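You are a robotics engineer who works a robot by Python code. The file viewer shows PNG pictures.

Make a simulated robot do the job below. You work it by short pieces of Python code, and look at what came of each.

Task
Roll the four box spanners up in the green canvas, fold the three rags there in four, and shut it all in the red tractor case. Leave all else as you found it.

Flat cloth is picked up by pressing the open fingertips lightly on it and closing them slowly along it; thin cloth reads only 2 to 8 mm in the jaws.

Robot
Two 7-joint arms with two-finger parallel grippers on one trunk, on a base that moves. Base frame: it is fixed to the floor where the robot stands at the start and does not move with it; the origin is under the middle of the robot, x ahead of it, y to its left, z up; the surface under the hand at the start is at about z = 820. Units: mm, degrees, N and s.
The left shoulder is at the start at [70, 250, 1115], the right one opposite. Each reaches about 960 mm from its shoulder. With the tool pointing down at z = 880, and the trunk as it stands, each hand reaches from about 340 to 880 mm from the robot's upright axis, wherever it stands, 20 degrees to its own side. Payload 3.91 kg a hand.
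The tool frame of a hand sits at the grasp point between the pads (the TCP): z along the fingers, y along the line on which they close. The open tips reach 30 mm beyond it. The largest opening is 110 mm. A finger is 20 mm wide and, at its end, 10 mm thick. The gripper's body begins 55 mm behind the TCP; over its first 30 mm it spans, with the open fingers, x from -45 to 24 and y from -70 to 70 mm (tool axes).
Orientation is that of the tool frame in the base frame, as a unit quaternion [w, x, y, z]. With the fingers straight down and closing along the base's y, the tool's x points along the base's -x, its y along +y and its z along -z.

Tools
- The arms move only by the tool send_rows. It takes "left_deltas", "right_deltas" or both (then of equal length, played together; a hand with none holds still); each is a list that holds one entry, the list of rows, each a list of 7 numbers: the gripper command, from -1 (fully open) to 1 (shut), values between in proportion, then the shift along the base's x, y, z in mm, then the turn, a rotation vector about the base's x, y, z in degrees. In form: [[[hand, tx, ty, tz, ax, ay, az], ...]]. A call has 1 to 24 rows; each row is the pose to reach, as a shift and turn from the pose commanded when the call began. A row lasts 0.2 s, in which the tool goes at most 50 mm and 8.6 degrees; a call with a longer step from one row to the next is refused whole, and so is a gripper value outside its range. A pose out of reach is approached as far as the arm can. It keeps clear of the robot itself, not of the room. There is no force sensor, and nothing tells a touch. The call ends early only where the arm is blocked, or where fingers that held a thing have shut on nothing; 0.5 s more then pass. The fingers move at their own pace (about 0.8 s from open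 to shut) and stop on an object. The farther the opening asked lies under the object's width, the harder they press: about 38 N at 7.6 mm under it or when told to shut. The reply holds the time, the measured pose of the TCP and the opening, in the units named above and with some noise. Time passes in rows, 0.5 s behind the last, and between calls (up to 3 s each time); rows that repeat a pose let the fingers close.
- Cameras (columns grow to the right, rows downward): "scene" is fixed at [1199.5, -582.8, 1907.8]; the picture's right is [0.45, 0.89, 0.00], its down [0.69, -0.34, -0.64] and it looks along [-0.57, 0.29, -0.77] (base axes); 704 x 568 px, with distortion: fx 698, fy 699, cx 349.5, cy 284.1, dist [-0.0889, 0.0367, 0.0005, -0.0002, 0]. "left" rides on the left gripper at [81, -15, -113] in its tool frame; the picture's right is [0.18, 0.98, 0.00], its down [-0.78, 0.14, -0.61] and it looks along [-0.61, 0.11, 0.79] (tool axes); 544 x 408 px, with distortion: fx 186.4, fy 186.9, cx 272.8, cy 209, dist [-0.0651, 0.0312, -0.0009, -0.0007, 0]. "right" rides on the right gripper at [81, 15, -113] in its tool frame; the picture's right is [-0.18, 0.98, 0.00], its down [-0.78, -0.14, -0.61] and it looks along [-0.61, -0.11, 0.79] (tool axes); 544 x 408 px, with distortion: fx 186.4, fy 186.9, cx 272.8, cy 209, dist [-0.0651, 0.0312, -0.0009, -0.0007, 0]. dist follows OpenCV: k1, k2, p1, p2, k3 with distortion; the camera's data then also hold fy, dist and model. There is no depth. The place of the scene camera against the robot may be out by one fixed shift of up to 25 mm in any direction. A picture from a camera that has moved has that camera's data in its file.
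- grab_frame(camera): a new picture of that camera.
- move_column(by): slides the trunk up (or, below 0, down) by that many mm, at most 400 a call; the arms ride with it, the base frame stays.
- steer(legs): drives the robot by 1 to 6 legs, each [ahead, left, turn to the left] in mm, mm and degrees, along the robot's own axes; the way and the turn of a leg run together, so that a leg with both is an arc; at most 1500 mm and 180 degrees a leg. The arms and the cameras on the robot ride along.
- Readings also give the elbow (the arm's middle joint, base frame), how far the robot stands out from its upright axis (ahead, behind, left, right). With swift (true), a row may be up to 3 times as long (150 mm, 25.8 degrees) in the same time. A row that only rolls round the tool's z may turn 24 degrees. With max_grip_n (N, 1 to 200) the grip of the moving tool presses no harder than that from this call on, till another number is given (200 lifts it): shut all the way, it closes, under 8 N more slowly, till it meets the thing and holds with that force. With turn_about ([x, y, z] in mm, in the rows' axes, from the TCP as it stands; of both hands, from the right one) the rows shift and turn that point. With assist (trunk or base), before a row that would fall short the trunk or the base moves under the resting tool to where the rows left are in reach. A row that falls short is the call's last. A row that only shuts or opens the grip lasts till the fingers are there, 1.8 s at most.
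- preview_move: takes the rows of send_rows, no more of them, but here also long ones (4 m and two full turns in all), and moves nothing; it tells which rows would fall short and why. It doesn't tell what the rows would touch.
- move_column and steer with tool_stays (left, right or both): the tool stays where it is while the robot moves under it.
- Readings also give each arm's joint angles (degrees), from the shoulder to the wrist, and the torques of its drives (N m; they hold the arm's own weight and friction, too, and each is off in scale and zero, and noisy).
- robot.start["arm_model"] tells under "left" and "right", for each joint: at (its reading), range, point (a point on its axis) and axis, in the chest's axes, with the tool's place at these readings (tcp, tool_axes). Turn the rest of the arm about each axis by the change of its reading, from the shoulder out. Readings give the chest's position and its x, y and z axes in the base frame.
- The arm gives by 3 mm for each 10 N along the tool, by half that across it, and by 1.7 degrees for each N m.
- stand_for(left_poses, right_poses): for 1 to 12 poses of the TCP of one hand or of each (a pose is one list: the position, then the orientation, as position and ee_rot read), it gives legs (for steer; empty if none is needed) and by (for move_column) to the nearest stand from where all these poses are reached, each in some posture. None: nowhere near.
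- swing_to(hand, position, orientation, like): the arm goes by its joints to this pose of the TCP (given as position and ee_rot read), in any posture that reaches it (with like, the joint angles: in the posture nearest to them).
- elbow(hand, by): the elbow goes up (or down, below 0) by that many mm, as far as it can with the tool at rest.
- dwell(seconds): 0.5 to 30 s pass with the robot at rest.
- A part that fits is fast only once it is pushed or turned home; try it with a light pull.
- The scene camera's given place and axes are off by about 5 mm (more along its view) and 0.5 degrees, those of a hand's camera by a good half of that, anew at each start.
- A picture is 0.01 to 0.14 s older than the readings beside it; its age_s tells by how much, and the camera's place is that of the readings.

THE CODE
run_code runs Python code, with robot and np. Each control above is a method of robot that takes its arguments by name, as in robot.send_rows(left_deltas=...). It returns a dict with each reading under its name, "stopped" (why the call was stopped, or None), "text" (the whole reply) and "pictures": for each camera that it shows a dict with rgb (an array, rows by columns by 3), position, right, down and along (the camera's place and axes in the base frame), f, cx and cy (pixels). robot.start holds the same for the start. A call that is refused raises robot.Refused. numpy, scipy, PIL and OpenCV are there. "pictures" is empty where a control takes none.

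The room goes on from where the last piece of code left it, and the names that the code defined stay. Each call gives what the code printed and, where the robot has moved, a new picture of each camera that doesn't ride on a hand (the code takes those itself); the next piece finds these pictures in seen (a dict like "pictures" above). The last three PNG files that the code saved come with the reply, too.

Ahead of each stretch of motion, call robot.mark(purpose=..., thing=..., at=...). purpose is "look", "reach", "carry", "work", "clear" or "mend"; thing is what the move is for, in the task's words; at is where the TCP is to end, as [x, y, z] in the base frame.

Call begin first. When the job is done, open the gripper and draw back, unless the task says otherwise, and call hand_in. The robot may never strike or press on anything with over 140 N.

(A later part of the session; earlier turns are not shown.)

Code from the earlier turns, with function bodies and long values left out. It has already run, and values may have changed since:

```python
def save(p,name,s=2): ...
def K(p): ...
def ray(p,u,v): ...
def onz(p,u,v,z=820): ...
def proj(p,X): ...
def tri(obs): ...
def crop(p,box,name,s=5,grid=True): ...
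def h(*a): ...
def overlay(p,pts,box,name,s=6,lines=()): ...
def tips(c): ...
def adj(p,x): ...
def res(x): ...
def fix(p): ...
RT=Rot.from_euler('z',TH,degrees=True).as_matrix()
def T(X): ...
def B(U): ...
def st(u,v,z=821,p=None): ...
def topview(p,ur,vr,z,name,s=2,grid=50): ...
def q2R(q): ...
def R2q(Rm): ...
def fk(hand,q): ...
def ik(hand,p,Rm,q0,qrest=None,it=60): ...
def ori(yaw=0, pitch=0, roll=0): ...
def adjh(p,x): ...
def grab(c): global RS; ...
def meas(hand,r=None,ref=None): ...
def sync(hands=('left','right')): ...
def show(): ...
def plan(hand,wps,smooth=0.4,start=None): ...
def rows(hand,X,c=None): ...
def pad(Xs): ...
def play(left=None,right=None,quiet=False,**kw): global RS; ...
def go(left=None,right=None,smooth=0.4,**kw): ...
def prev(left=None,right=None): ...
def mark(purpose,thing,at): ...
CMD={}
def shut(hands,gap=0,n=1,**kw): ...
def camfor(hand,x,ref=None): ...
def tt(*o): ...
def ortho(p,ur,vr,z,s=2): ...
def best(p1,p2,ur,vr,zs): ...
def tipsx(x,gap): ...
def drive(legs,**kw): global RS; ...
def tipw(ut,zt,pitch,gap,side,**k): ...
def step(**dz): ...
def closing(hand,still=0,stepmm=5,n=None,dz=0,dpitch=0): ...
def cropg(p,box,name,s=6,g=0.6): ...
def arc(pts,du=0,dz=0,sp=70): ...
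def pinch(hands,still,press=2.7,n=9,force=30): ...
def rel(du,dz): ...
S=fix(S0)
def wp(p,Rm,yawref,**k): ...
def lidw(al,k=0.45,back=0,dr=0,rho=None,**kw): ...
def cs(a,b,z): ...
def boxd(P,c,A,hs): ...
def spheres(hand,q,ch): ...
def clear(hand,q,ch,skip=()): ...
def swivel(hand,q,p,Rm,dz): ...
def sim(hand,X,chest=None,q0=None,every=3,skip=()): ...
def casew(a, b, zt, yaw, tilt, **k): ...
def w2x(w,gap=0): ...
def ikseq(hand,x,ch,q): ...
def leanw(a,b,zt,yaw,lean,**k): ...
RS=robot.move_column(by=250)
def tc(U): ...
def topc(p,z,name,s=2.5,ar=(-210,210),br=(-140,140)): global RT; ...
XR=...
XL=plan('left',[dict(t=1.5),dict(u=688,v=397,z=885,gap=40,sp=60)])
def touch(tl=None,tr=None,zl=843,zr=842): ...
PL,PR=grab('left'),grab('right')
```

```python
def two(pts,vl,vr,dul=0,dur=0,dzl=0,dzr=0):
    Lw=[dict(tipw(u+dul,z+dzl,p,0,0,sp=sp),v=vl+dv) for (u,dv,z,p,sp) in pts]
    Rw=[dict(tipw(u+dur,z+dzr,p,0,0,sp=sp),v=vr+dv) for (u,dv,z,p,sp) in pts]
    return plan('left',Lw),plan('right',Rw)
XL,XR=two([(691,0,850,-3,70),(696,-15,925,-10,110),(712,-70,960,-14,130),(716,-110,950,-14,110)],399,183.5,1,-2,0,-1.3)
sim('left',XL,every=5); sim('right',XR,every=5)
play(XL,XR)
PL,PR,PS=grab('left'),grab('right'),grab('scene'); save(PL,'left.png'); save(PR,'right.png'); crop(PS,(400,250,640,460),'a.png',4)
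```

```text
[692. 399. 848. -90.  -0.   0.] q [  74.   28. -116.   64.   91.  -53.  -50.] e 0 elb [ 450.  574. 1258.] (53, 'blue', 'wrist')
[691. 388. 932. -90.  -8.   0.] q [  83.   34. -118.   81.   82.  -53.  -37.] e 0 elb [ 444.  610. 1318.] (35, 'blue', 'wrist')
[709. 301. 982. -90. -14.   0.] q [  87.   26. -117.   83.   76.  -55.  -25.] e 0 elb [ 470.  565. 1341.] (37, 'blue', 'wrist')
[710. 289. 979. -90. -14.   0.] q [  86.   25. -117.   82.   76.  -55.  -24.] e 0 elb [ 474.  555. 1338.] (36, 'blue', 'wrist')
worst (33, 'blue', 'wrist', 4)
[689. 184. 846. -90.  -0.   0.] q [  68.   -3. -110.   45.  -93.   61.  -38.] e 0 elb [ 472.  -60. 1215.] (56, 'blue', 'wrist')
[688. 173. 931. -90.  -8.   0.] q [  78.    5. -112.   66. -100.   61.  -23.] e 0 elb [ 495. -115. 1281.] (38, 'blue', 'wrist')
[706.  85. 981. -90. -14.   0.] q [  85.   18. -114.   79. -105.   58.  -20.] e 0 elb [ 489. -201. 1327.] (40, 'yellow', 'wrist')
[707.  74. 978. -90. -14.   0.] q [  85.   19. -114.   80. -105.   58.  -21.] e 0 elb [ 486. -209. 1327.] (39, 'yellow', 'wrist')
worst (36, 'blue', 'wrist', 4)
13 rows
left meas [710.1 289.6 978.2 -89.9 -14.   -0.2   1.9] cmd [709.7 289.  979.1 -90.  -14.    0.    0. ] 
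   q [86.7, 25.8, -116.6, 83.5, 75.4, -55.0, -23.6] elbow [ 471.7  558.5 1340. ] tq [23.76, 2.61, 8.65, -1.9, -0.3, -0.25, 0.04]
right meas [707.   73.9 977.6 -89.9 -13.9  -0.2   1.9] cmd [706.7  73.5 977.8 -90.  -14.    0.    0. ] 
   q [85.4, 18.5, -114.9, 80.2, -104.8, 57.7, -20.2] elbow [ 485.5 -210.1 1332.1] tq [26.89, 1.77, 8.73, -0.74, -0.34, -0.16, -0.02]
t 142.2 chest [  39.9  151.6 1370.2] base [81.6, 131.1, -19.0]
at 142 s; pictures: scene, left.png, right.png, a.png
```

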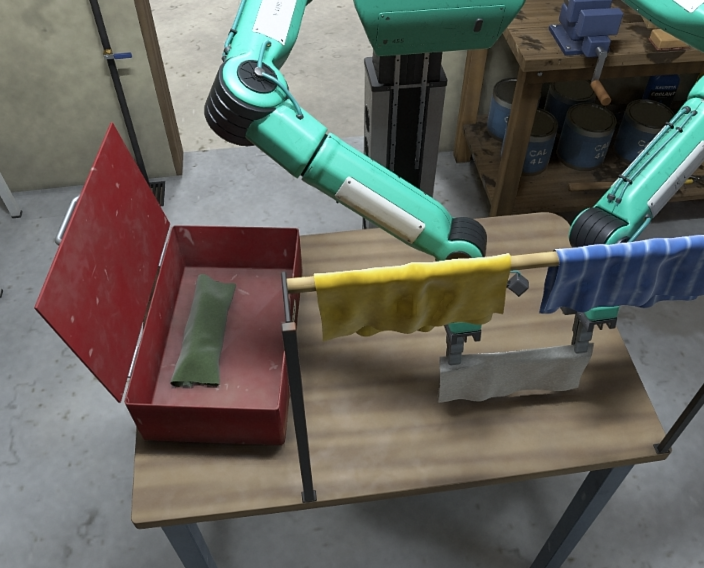

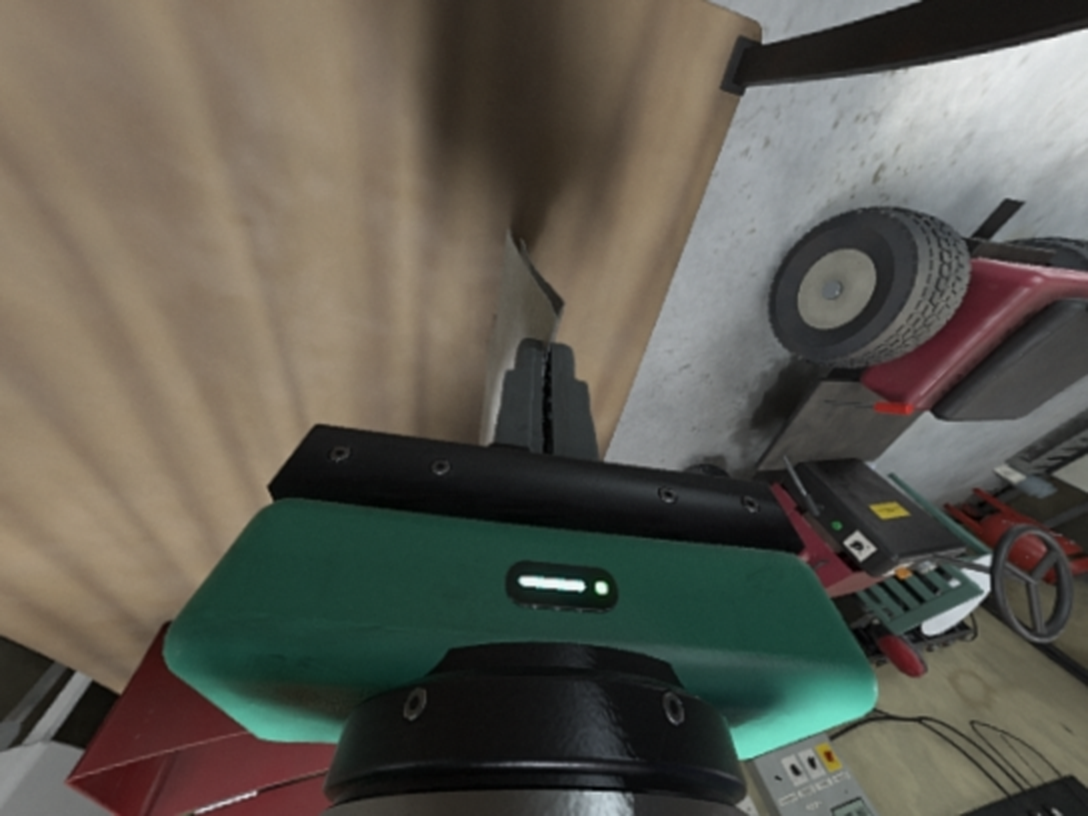

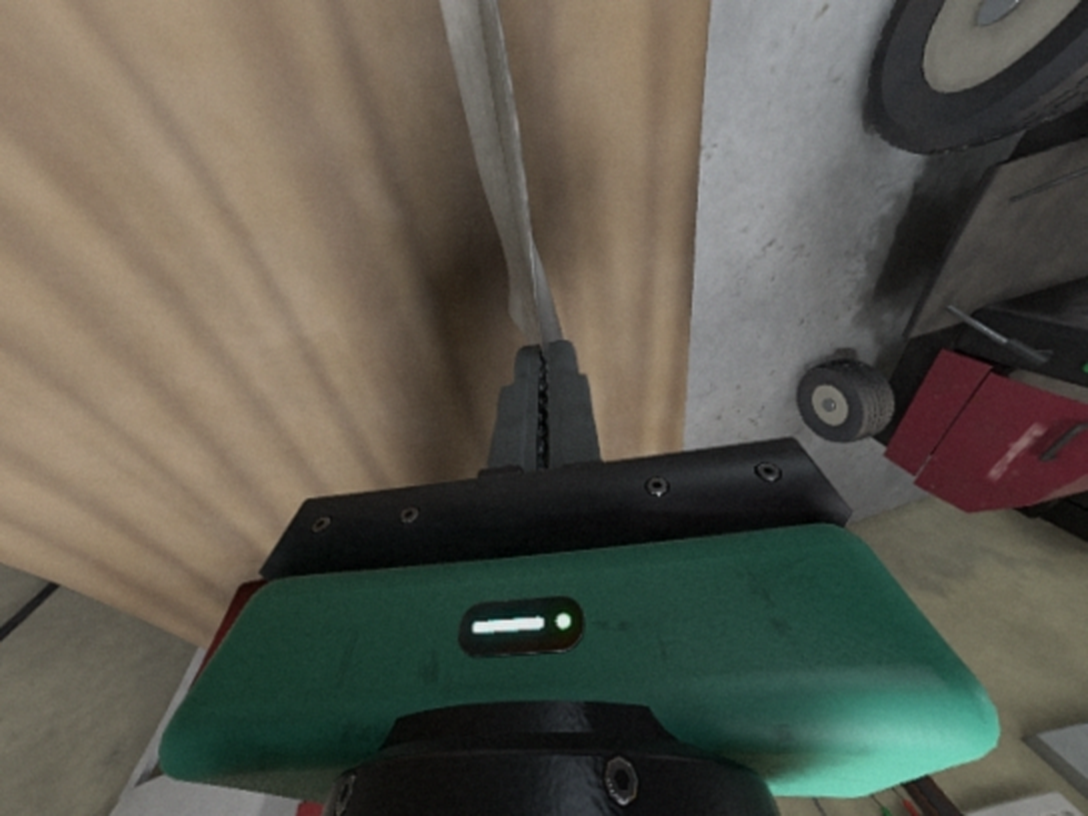

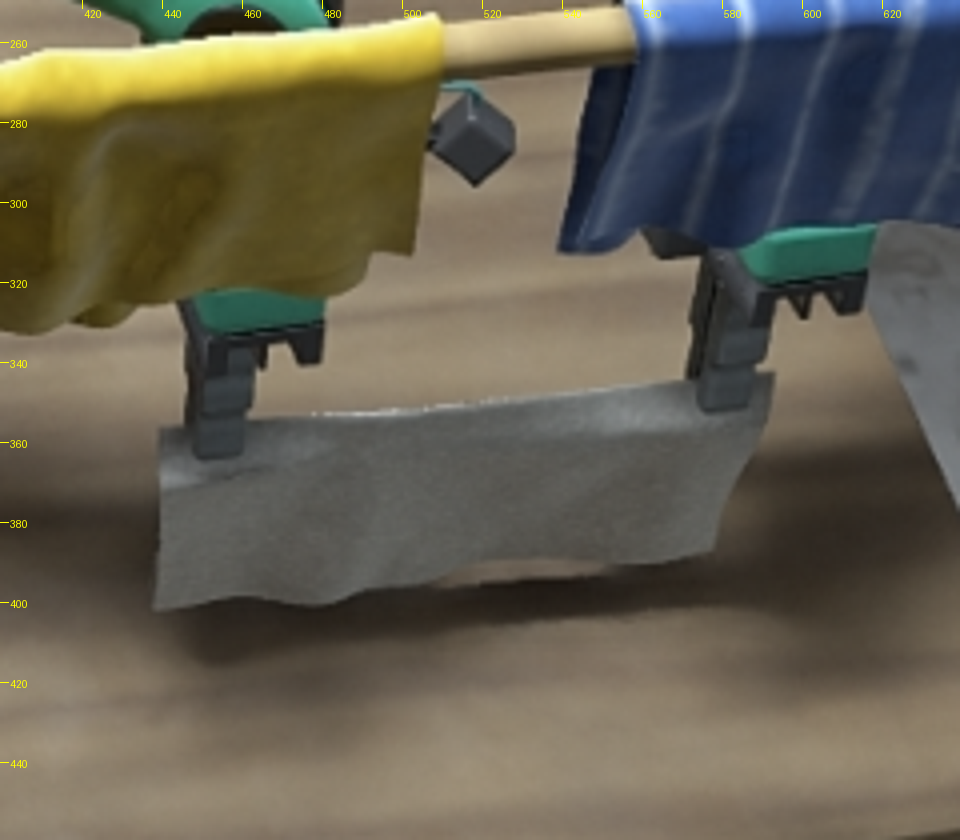

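```python
mark('carry','white rag',[560,74,847])
XL,XR=two([(708,-110,929,-15,70),(680,-110,913,-20,70),(622,-110,858,-38,90),(586,-110,829,-50,70)],399,183.5,1,-2,0,-1.3)
sim('left',XL,every=9); sim('right',XR,every=9)
play(XL,XR)
PL,PR,PS=grab('left'),grab('right'),grab('scene'); save(PL,'left.png'); save(PR,'right.png'); crop(PS,(400,250,640,460),'a.png',4)
```

```text
[708. 289. 976. -90. -14.   0.] q [  86.   25. -117.   83.   75.  -55.  -24.] e 0 elb [ 474.  555. 1337.] (38, 'blue', 'wrist')
[606. 289. 883. -90. -38.   0.] q [  73.   29. -123.  101.   18.  -60.   20.] e 0 elb [ 445.  582. 1256.] (216, 'blue', 'body')
[564. 289. 848. -90. -50.   0.] q [  64.   28. -125.  101.   -4.  -70.   32.] e 0 elb [ 423.  579. 1202.] (286, 'blue', 'body')
worst (38, 'blue', 'wrist', 0)
[705.  74. 974. -90. -14.   0.] q [  85.   19. -115.   80. -105.   57.  -20.] e 0 elb [ 488. -208. 1328.] (41, 'yellow', 'wrist')
[603.  74. 882. -90. -38.   0.] q [  73.   21. -124.   98. -158.   63.   23.] e 0 elb [ 467. -224. 1253.] (163, 'wallL', 'fore')
[561.  74. 847. -90. -50.   0.] q [  79.    5. -146.   98. -163.   71.   57.] e 32 elb [ 494. -118. 1277.] (171, 'wallL', 'fore')
worst (41, 'yellow', 'wrist', 0)
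15 rows
left meas [572.9 289.8 855.1 -90.2 -47.5  -0.1   1.9] cmd [564.  289.  848.3 -90.  -50.    0.    0. ] 
   q [65.2, 29.7, -123.4, 102.2, -0.5, -68.2, 28.7] elbow [ 423.   583.3 1210.1] tq [17.8, 5.49, 6.78, 1.96, -0.4, -0.7, -0.01]
right meas [572.7  75.  857.5 -90.8 -45.9  -1.2   1.9] cmd [561.   73.5 847.  -90.  -50.    0.    0. ] 
   q [81.2, 5.9, -146.3, 98.9, -163.7, 67.3, 52.1] elbow [ 494.3 -130.1 1292.1] tq [22.81, 1.44, 5.04, 1.33, -0.34, 0.6, 0.04]
t 145.8 chest [  38.8  152.  1369. ] base [81.6, 131.1, -18.9]
at 146 s; pictures: scene, left.png, right.png, a.png
```

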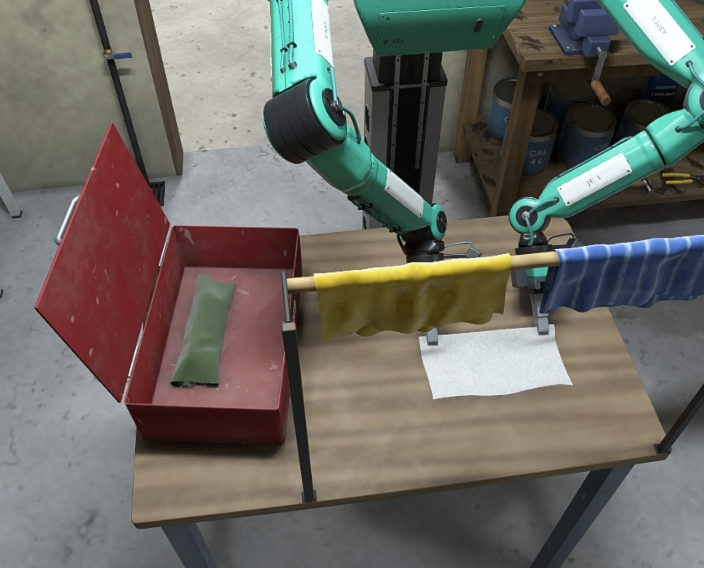

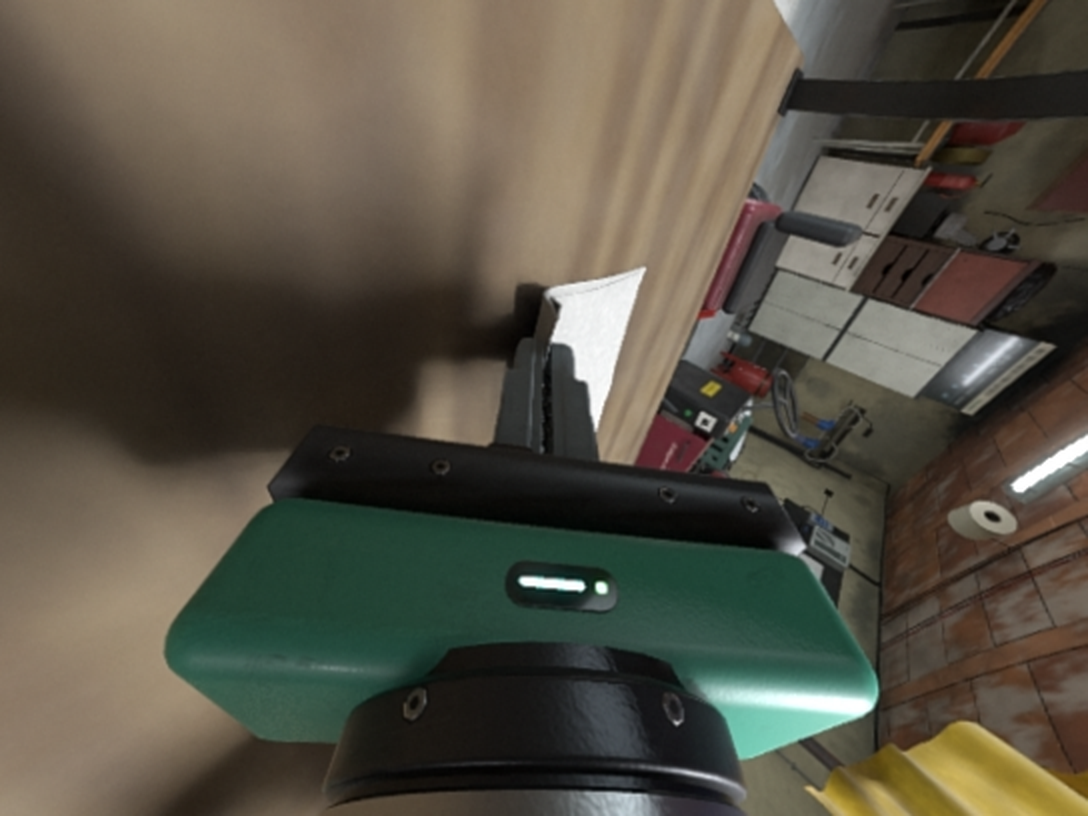

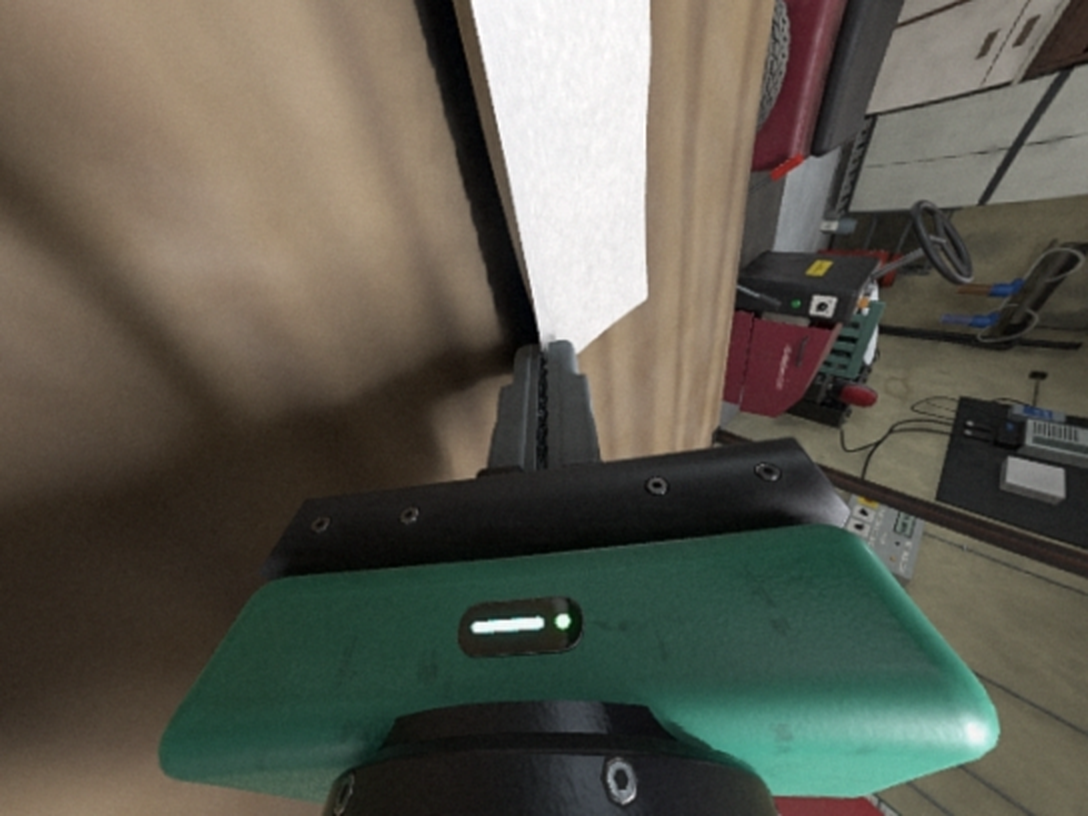

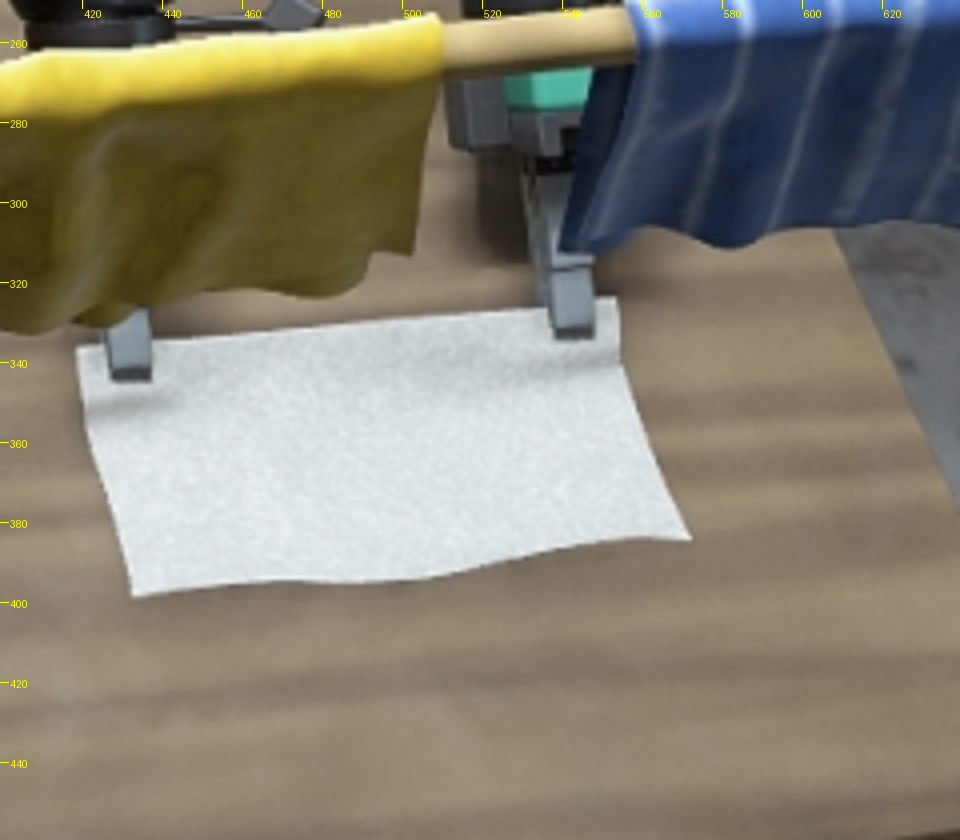

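```python
print(RS['text'])
```

```text
clock: 145.8
left_position: [635.4, 91.9, 855.1]
left_ee_rot: [0.327, 0.744, 0.533, 0.235]
left_finger_gap: 1.9
left_joint angles: [65.2, 29.7, -123.4, 102.2, -0.5, -68.2, 28.7]
left_joint torques: [17.8, 5.49, 6.78, 1.96, -0.4, -0.7, -0.01]
left_elbow: [586.9, 417.9, 1210.1]
right_position: [566.7, -111.6, 857.5]
right_ee_rot: [0.321, 0.749, 0.535, 0.222]
right_finger_gap: 1.9
right_joint angles: [81.2, 5.9, -146.3, 98.9, -163.7, 67.3, 52.1]
right_joint torques: [22.81, 1.44, 5.04, 1.33, -0.34, 0.6, 0.04]
right_elbow: [427.0, -281.0, 1292.1]
right hand out of reach, approached as far as the arm can: row 13 (row 13: joint 3, 5 at its end (1 is at the shoulder); short by 4.0 mm and 1.0 degrees)
left joints allow a turn about the tool's z of: [220.0, -250.0]
right joints allow a turn about the tool's z of: [120.0, -220.0]
trunk travel left (down, up): [-804.0, 136.0]
robot x, y, heading: [81.6, 131.1, -18.9]
stands out: [580.0, 290.0, 520.0, 350.0]
chest position: [85.3, 131.7, 1369.0]
chest axes: [[0.9469, -0.3214, -0.0039], [0.3214, 0.9469, -0.0005], [0.0039, -0.0008, 1.0]]
at 146 s; pictures: none, as the robot has not moved
```

```python
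def play(left=None,right=None,quiet=False,**kw):
    global RS
    Xs,n=pad({k:x for k,x in(('left',left),('right',right)) if x is not None})
    for a in range(0,n,24):
        r=robot.send_rows(**{k+'_deltas':[rows(k,x[a:a+24])] for k,x in Xs.items()},**kw)
        RS=r
        for k,x in Xs.items(): CMD[k]=x[a:a+24][-1].copy()
        if r['stopped'] or 'out of reach' in r['text']:
            print('STOPPED',r['stopped'],[l for l in r['text'].split('\n') if 'reach' in l]); sync(); show(); return False
    if not quiet: print(n,'rows'); show()
    return True
sync()
XL=plan('left',[dict(gap=18,t=0.4),dict(u=535,z=880,gap=30,pitch=-42,sp=80),dict(u=530,v=400,z=1000,pitch=0,gap=44,sp=150)],smooth=0.3)
XR=plan('right',[dict(gap=18,t=0.4),dict(u=535,z=884,gap=30,pitch=-38,roll=0,sp=80),dict(u=590,v=130,z=920,pitch=-10,yaw=-55,gap=42),dict(u=638,v=182,z=895,pitch=0,yaw=0)],smooth=0.3)
sim('right',XR,every=4); prev(XL,XR)
```

```text
[573.  75. 857. -91. -46.  -1.] q [  81.    6. -146.   98. -163.   67.   52.] e 4 elb [ 496. -129. 1291.] (171, 'wallL', 'fore')
[543.  75. 878. -91. -40.  -0.] q [  84.    8. -145.  105. -159.   65.   50.] e 0 elb [ 499. -141. 1315.] (179, 'wallL', 'wrist')
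[567. 107. 905. -70. -22.   0.] q [  95.    2. -146.  100. -128.   42.   14.] e 0 elb [ 505. -100. 1389.] (205, 'yellow', 'elbow')
[601. 141. 914. -43.  -8.   0.] q [  96.   -1. -144.   86.  -88.   36.  -50.] e 0 elb [ 504.  -75. 1395.] (127, 'blue', 'wrist')
[627. 170. 901. -12.  -2.   0.] q [  88.   -2. -137.   73.  -77.   45.  -97.] e 0 elb [ 504.  -72. 1346.] (85, 'blue', 'wrist')
[638. 182. 895.   0.   0.   0.] q [  85.   -2. -133.   67.  -75.   49. -115.] e 0 elb [ 501.  -65. 1325.] (69, 'blue', 'wrist')
worst (69, 'blue', 'wrist', 19)
every row is in reach
at 146 s; pictures: scene
```

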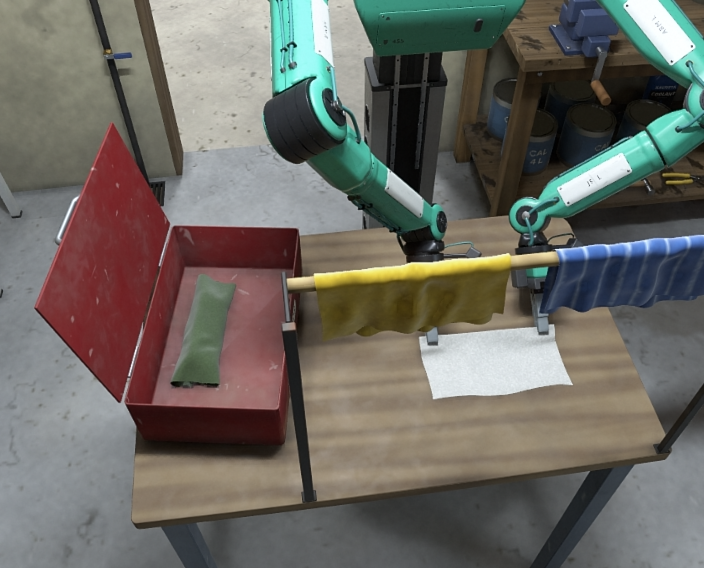

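```python
mark('clear','white rag',XR[-1]); play(XL,XR)
PR,PS=grab('right'),grab('scene'); topview(PR,(530,760),(20,340),816,'a.png',3,grid=20); topview(PS,(530,760),(20,340),818,'b.png',3,grid=20)
```

```text
20 rows
left meas [ 530.5  400.3 1000.   -90.     0.1   -0.1   44.7] cmd [ 530.   400.  1000.   -90.2    0.    -0.1   44. ] 
   q [92.1, 49.0, -121.5, 113.4, 78.4, -62.1, -22.9] elbow [ 380.4  691.5 1369. ] tq [16.94, 0.47, 8.71, 0.69, -0.04, -0.19, 0.08]
right meas [638.7 181.2 894.4  -0.2   0.2  -0.1  42.3] cmd [638. 182. 895.   0.   0.   0.  42.] 
   q [80.0, 2.1, -121.6, 67.2, -87.2, 56.8, -112.9] elbow [ 494.8  -97.1 1289. ] tq [26.16, 0.06, 8.08, -0.77, 0.01, -0.24, -0.02]
t 150.9 chest [  39.2  153.  1368.8] base [81.6, 131.1, -19.0]
at 151 s; pictures: scene, a.png, b.png
```

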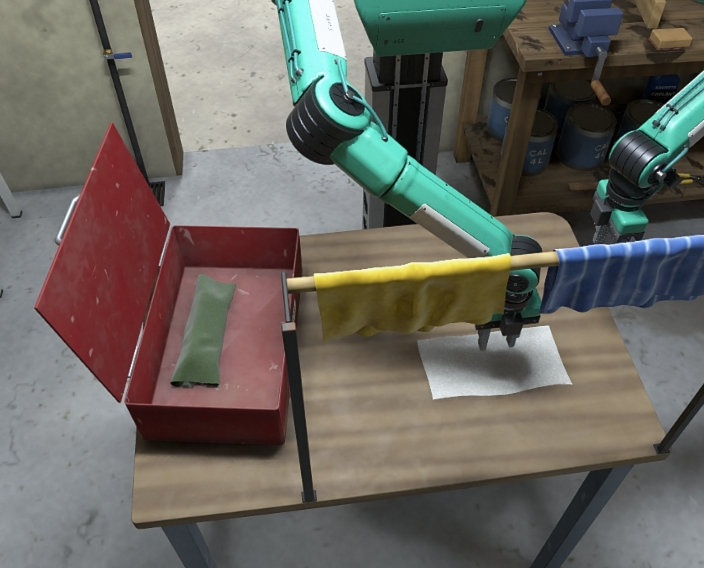

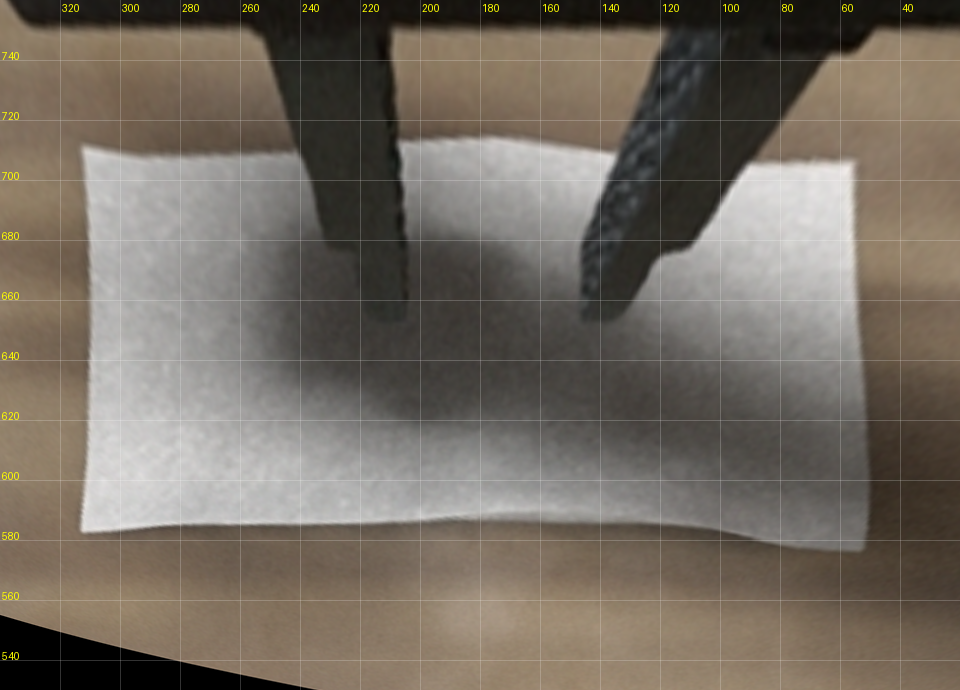

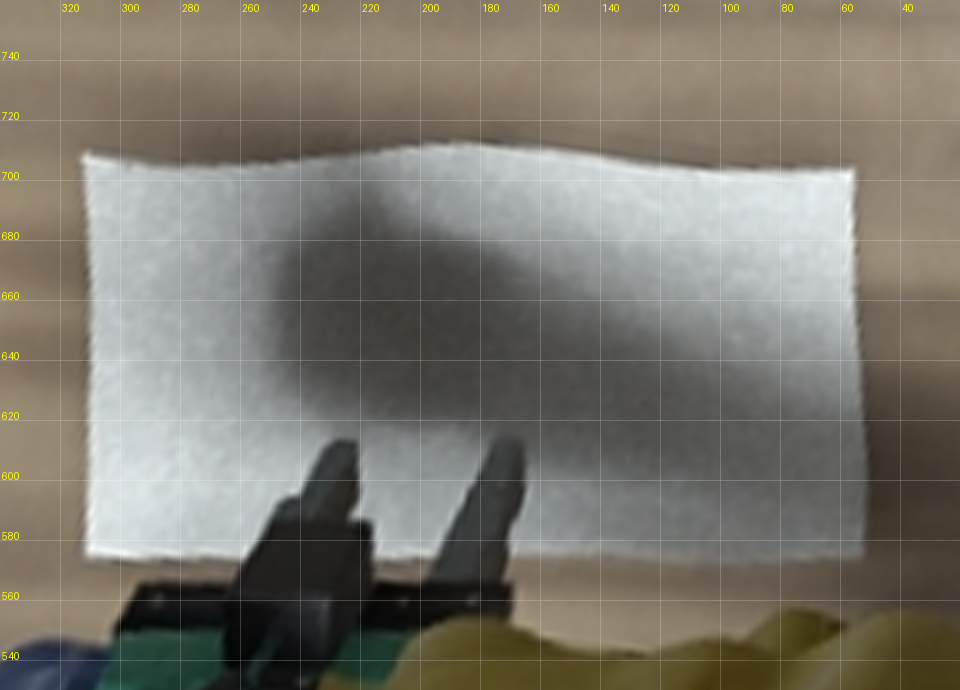

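```python
mark('work','white rag',[643,182,843])
lag=touch(None,dict(u=643,v=182.5),zr=842)
if lag['right']>2:
    pinch(['right'],0,press=3,n=9)
    PR,PS=grab('right'),grab('scene'); cropg(PR,(150,60,400,240),'a.png',4,1); crop(PS,(400,300,600,420),'b.png',5)
```

```text
lag {'right': np.float64(4.1)} [array([643.3, 181.3, 846.1,  -0. ,   0.2,   0.1,  42.3])]
9 rows
left meas [ 530.2  400.1 1000.1  -90.     0.1   -0.1   44.7] cmd [ 530.   400.  1000.   -90.2    0.    -0.1   44. ] 
   q [92.1, 49.0, -121.4, 113.3, 78.4, -62.1, -23.0] elbow [ 380.7  690.4 1369.1] tq [17.42, 1.47, 8.64, 0.1, 0.03, -0.07, 0.01]
right meas [644.  182.1 846.4  -0.2   0.1   0.3   1.9] cmd [643.  182.5 843.1   0.    0.    0.    0. ] 
   q [74.3, -0.3, -121.9, 58.9, -87.8, 54.5, -117.1] elbow [ 485.   -80.6 1251.2] tq [22.52, -1.25, 5.55, -0.74, -0.05, -0.36, -0.03]
t 155.8 chest [  38.1  152.9 1368.8] base [81.6, 131.1, -19.0]
at 156 s; pictures: scene, a.png, b.png
```

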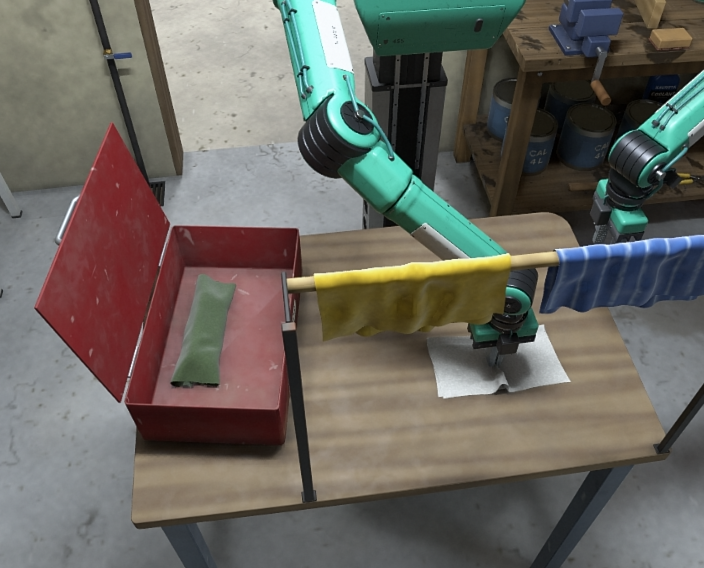

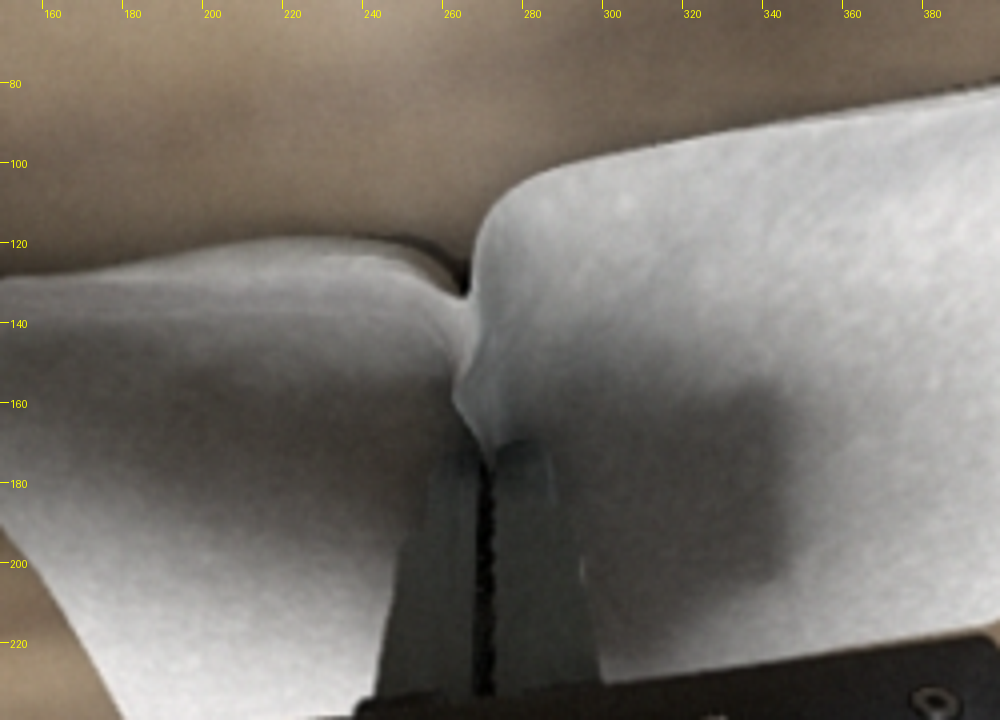

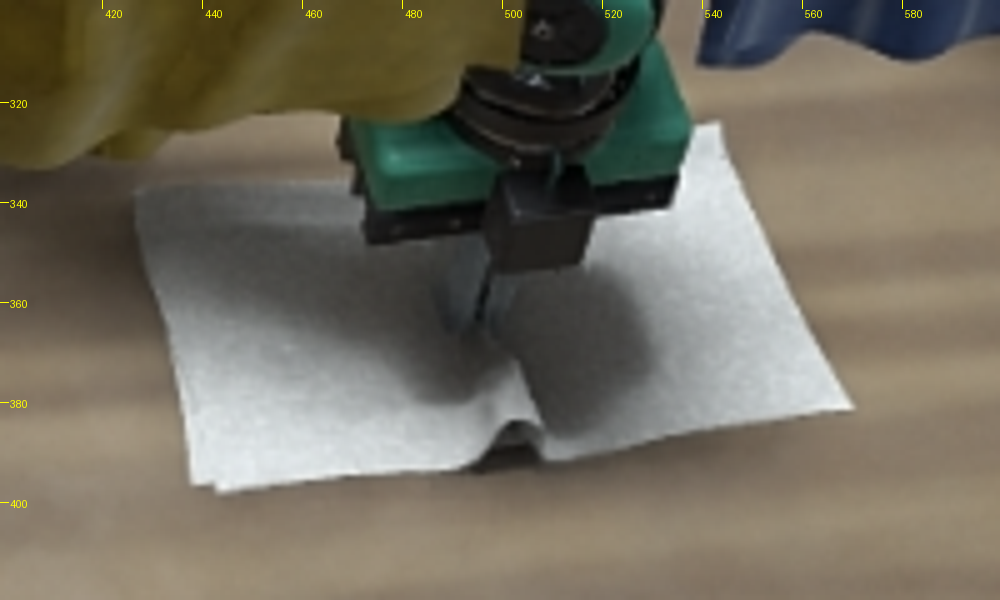

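```python
go(None,[dict(z=890,sp=60),dict(u=640,v=170,z=985,sp=100)])
PR,PS=grab('right'),grab('scene'); save(PR,'right.png'); crop(PS,(400,280,600,420),'b.png',5); save(grab('left'),'left.png')
```

```text
11 rows
left meas [530.5 400.4 999.8 -90.    0.1  -0.1  44.7] cmd [ 530.   400.  1000.   -90.2    0.    -0.1   44. ] 
   q [92.1, 49.0, -121.5, 113.4, 78.4, -62.1, -23.0] elbow [ 380.3  691.4 1369.2] tq [17.31, 0.97, 8.75, 0.07, 0.03, -0.14, 0.08]
right meas [640.4 169.3 984.7  -0.2   0.4   0.2   1.9] cmd [640. 170. 985.   0.   0.   0.   0.] 
   q [88.8, 6.9, -118.6, 77.3, -84.1, 61.5, -110.9] elbow [ 502.  -130.8 1350.9] tq [26.8, 0.56, 8.86, -1.24, 0.0, -0.1, 0.03]
t 158.3 chest [  39.1  152.8 1369. ] base [81.6, 131.1, -19.0]
at 159 s; pictures: scene, right.png, b.png, left.png
```

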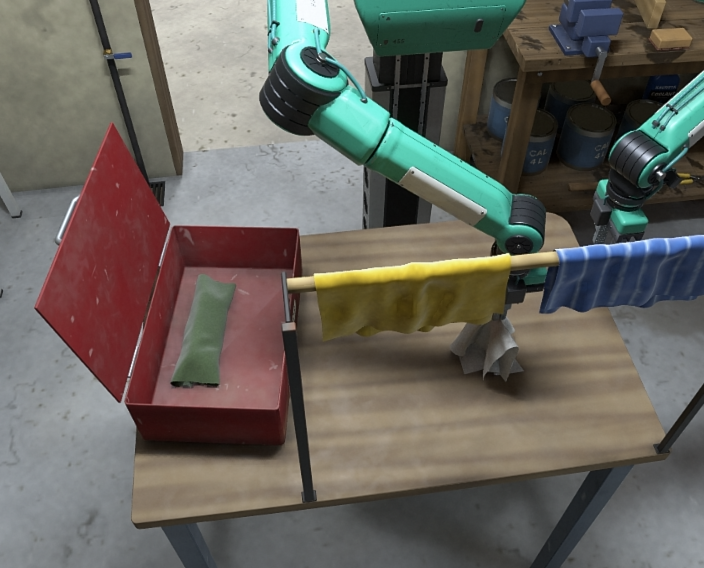

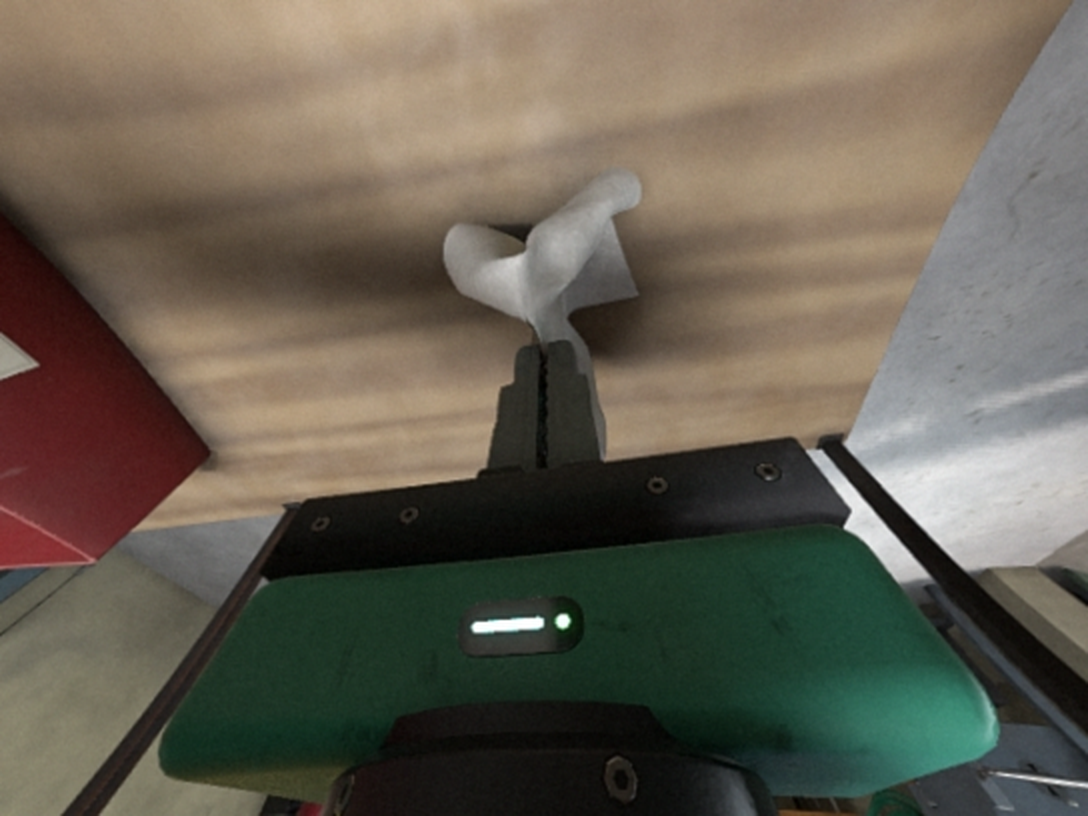

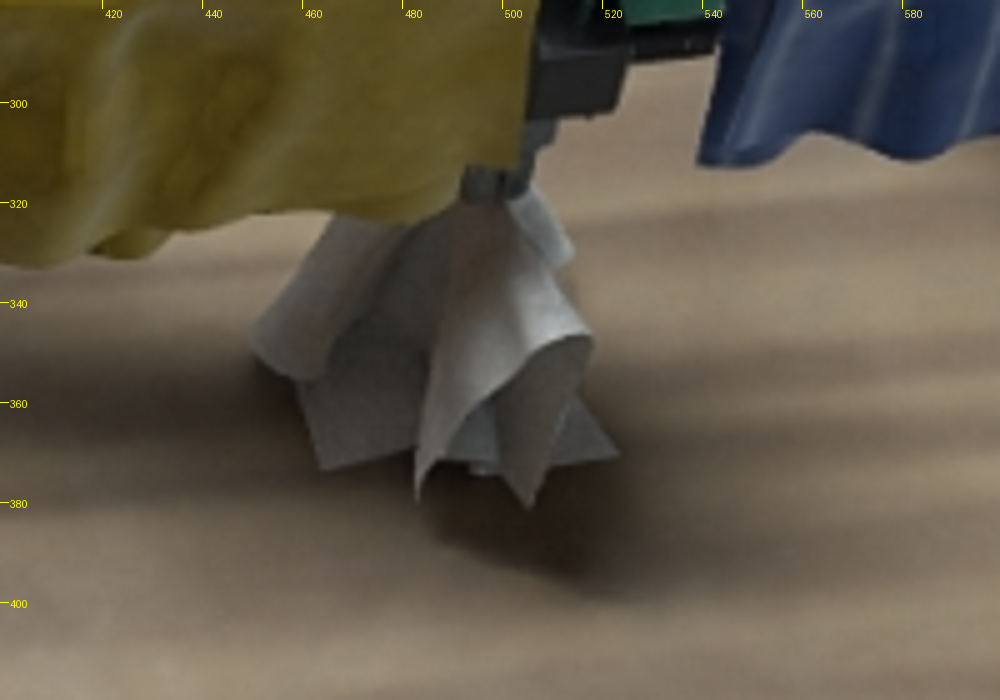

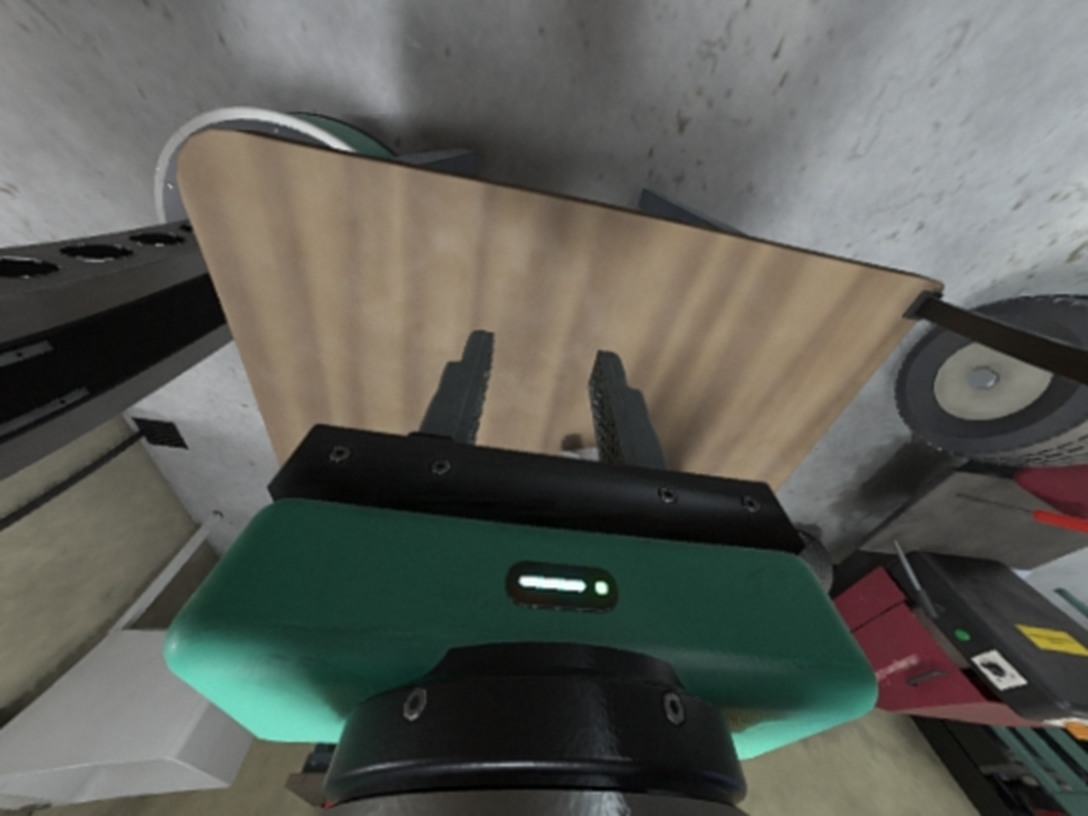

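```python
XR=plan('right',[dict(u=600,v=178,z=958,sp=70),dict(u=520,v=185,z=895,sp=80),dict(u=470,z=862,sp=70)])
sim('right',XR,every=5); mark('mend','white rag',XR[-1]); play(None,XR)
PR,PS=grab('right'),grab('scene'); save(PR,'right.png'); crop(PS,(400,230,620,420),'b.png',5)
```

```text
[637. 171. 983.   0.   0.   0.] q [  88.    7. -119.   77.  -85.   61. -111.] e 0 elb [ 504. -126. 1350.] (63, 'blue', 'wrist')
[581. 180. 943.   0.   0.   0.] q [  86.    6. -122.   84.  -90.   57. -101.] e 0 elb [ 503. -121. 1335.] (119, 'blue', 'wrist')
[519. 185. 894.   0.   0.   0.] q [  83.    4. -127.   89.  -98.   53.  -90.] e 0 elb [ 501. -109. 1309.] (185, 'blue', 'wrist')
[470. 185. 862.   0.   0.   0.] q [  80.    3. -130.   93. -105.   51.  -81.] e 0 elb [ 497. -100. 1287.] (188, 'yellow', 'elbow')
[470. 185. 862.   0.   0.   0.] q [  80.    3. -130.   93. -105.   51.  -81.] e 0 elb [ 497. -100. 1287.] (188, 'yellow', 'elbow')
worst (63, 'blue', 'wrist', 0)
17 rows
left meas [530.4 400.7 999.7 -90.    0.1  -0.1  44.7] cmd [ 530.   400.  1000.   -90.2    0.    -0.1   44. ] 
   q [92.0, 49.0, -121.5, 113.3, 78.4, -62.0, -23.0] elbow [ 380.7  690.6 1369.1] tq [17.52, 0.6, 8.73, 0.09, 0.0, -0.16, 0.12]
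right meas [470.6 184.6 861.8  -0.2   0.5   0.2   1.9] cmd [470. 185. 862.   0.   0.   0.   0.] 
   q [78.2, 4.1, -127.0, 93.1, -106.7, 53.7, -81.7] elbow [ 491.6 -113.  1276. ] tq [22.59, -0.28, 7.94, 1.67, 0.0, -0.29, 0.0]
t 162.7 chest [  38.7  153.  1369.4] base [81.6, 131.1, -19.0]
at 163 s; pictures: scene, right.png, b.png
```

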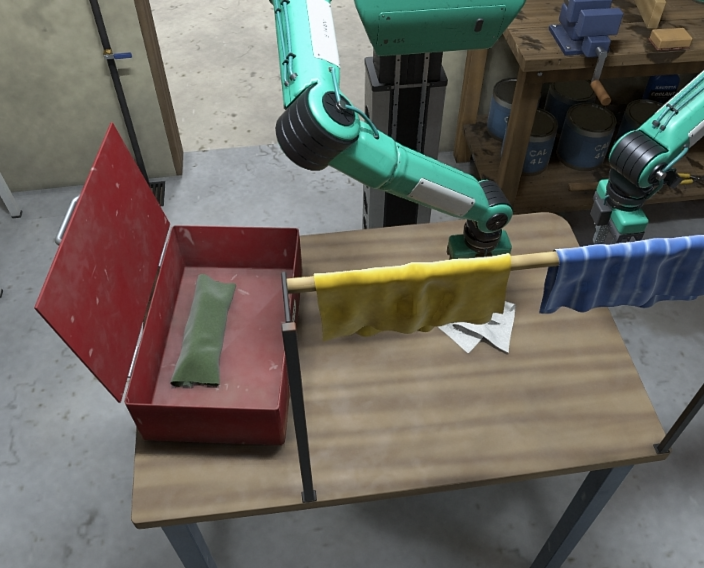

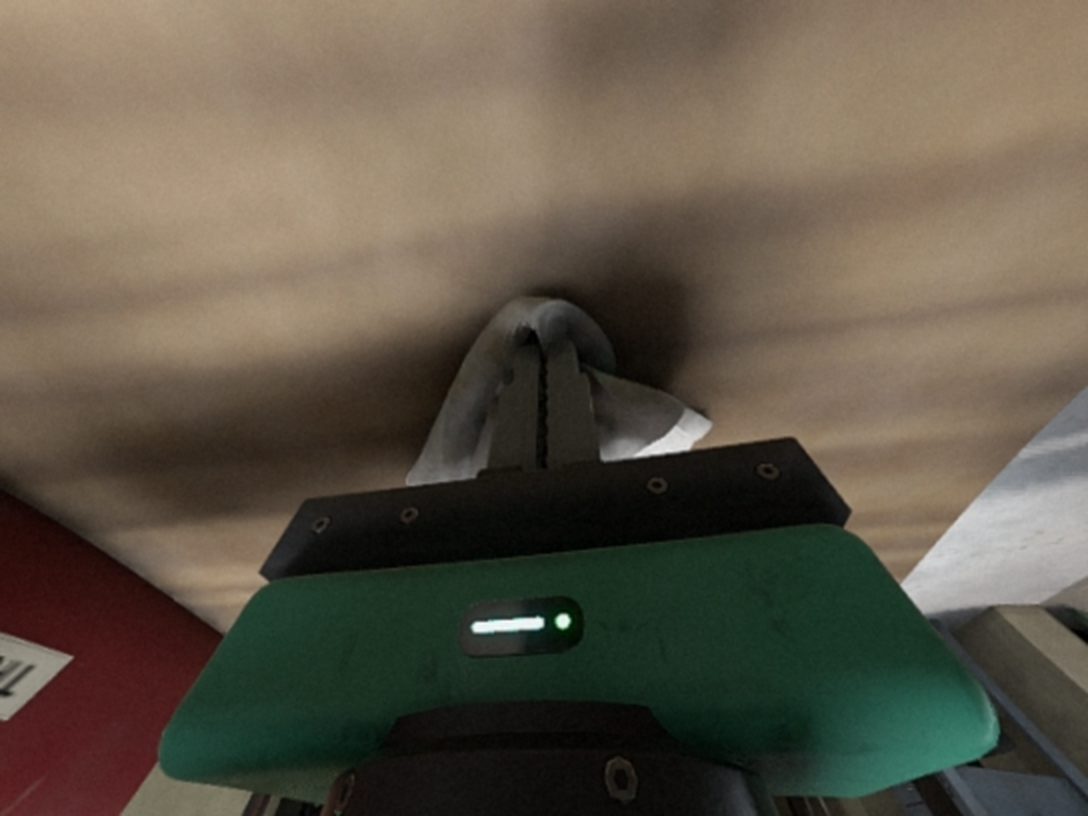

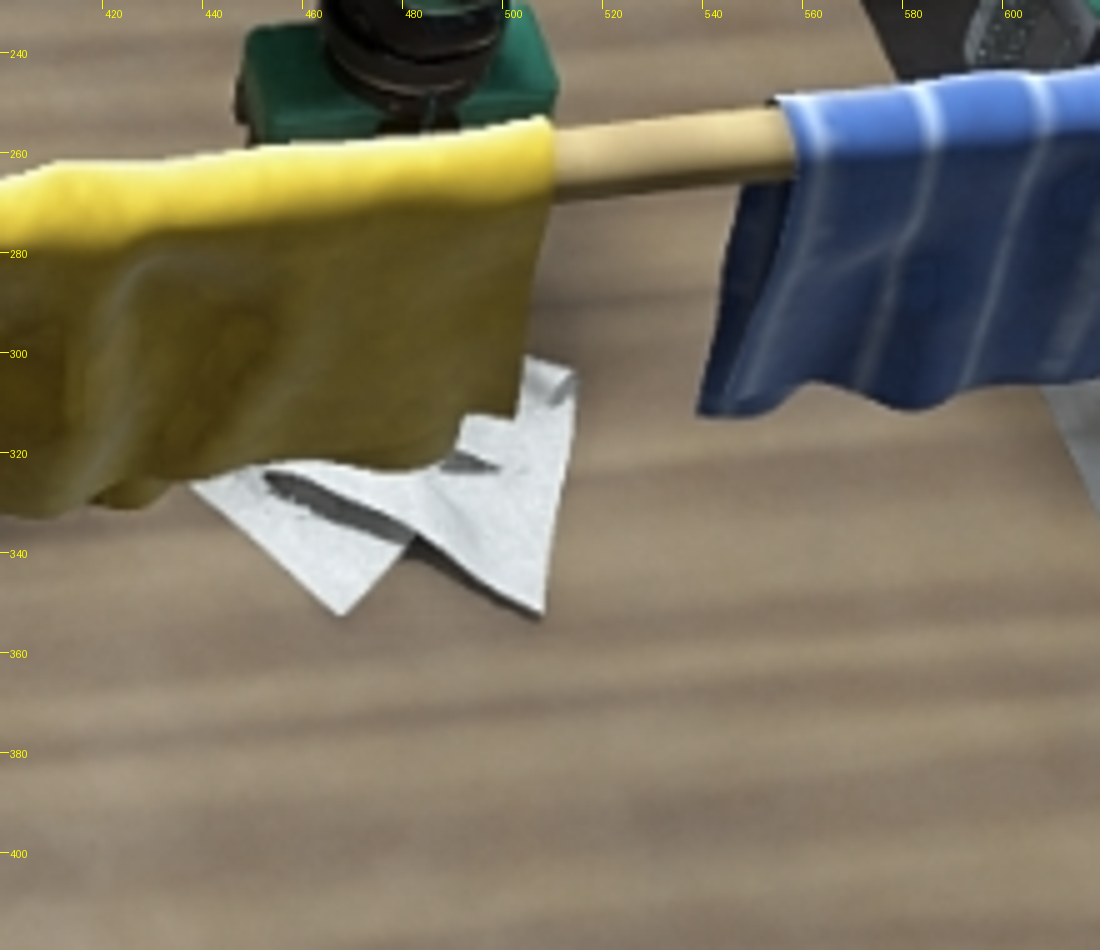

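```python
XR=plan('right',[dict(gap=30,t=0.4),dict(z=915,sp=110),dict(u=590,v=70,z=950,yaw=-90,gap=40)],smooth=0.3)
XL=plan('left',[dict(t=1.2),dict(u=600,v=290,z=950,gap=40,sp=100)])
mark('mend','white rag',XR[-1]); play(XL,XR)
PL,PR,PS=grab('left'),grab('right'),grab('scene')
topview(PR,(420,700),(40,300),820,'a.png',3.5,grid=20); topview(PL,(420,700),(40,300),820,'b.png',3.5,grid=20)
```

```text
18 rows
left meas [600.3 289.6 950.3 -90.    0.2  -0.1  41.7] cmd [600.  290.  950.  -90.2   0.   -0.1  40. ] 
   q [84.7, 29.4, -117.4, 94.4, 82.1, -60.6, -21.6] elbow [ 459.7  581.1 1327. ] tq [21.75, 2.39, 9.1, 0.04, 0.08, -0.16, 0.05]
right meas [590.2  68.5 949.5 -90.   -0.4   0.3  40.5] cmd [590.  70. 950. -90.   0.   0.  40.] 
   q [84.1, 22.8, -116.8, 93.4, -98.5, 61.0, -15.9] elbow [ 474.7 -237.9 1322.1] tq [25.34, 1.35, 8.74, 0.9, -0.17, -0.27, -0.02]
t 167.0 chest [  39.4  151.6 1369.1] base [81.6, 131.1, -19.0]
at 167 s; pictures: scene, a.png, b.png
```

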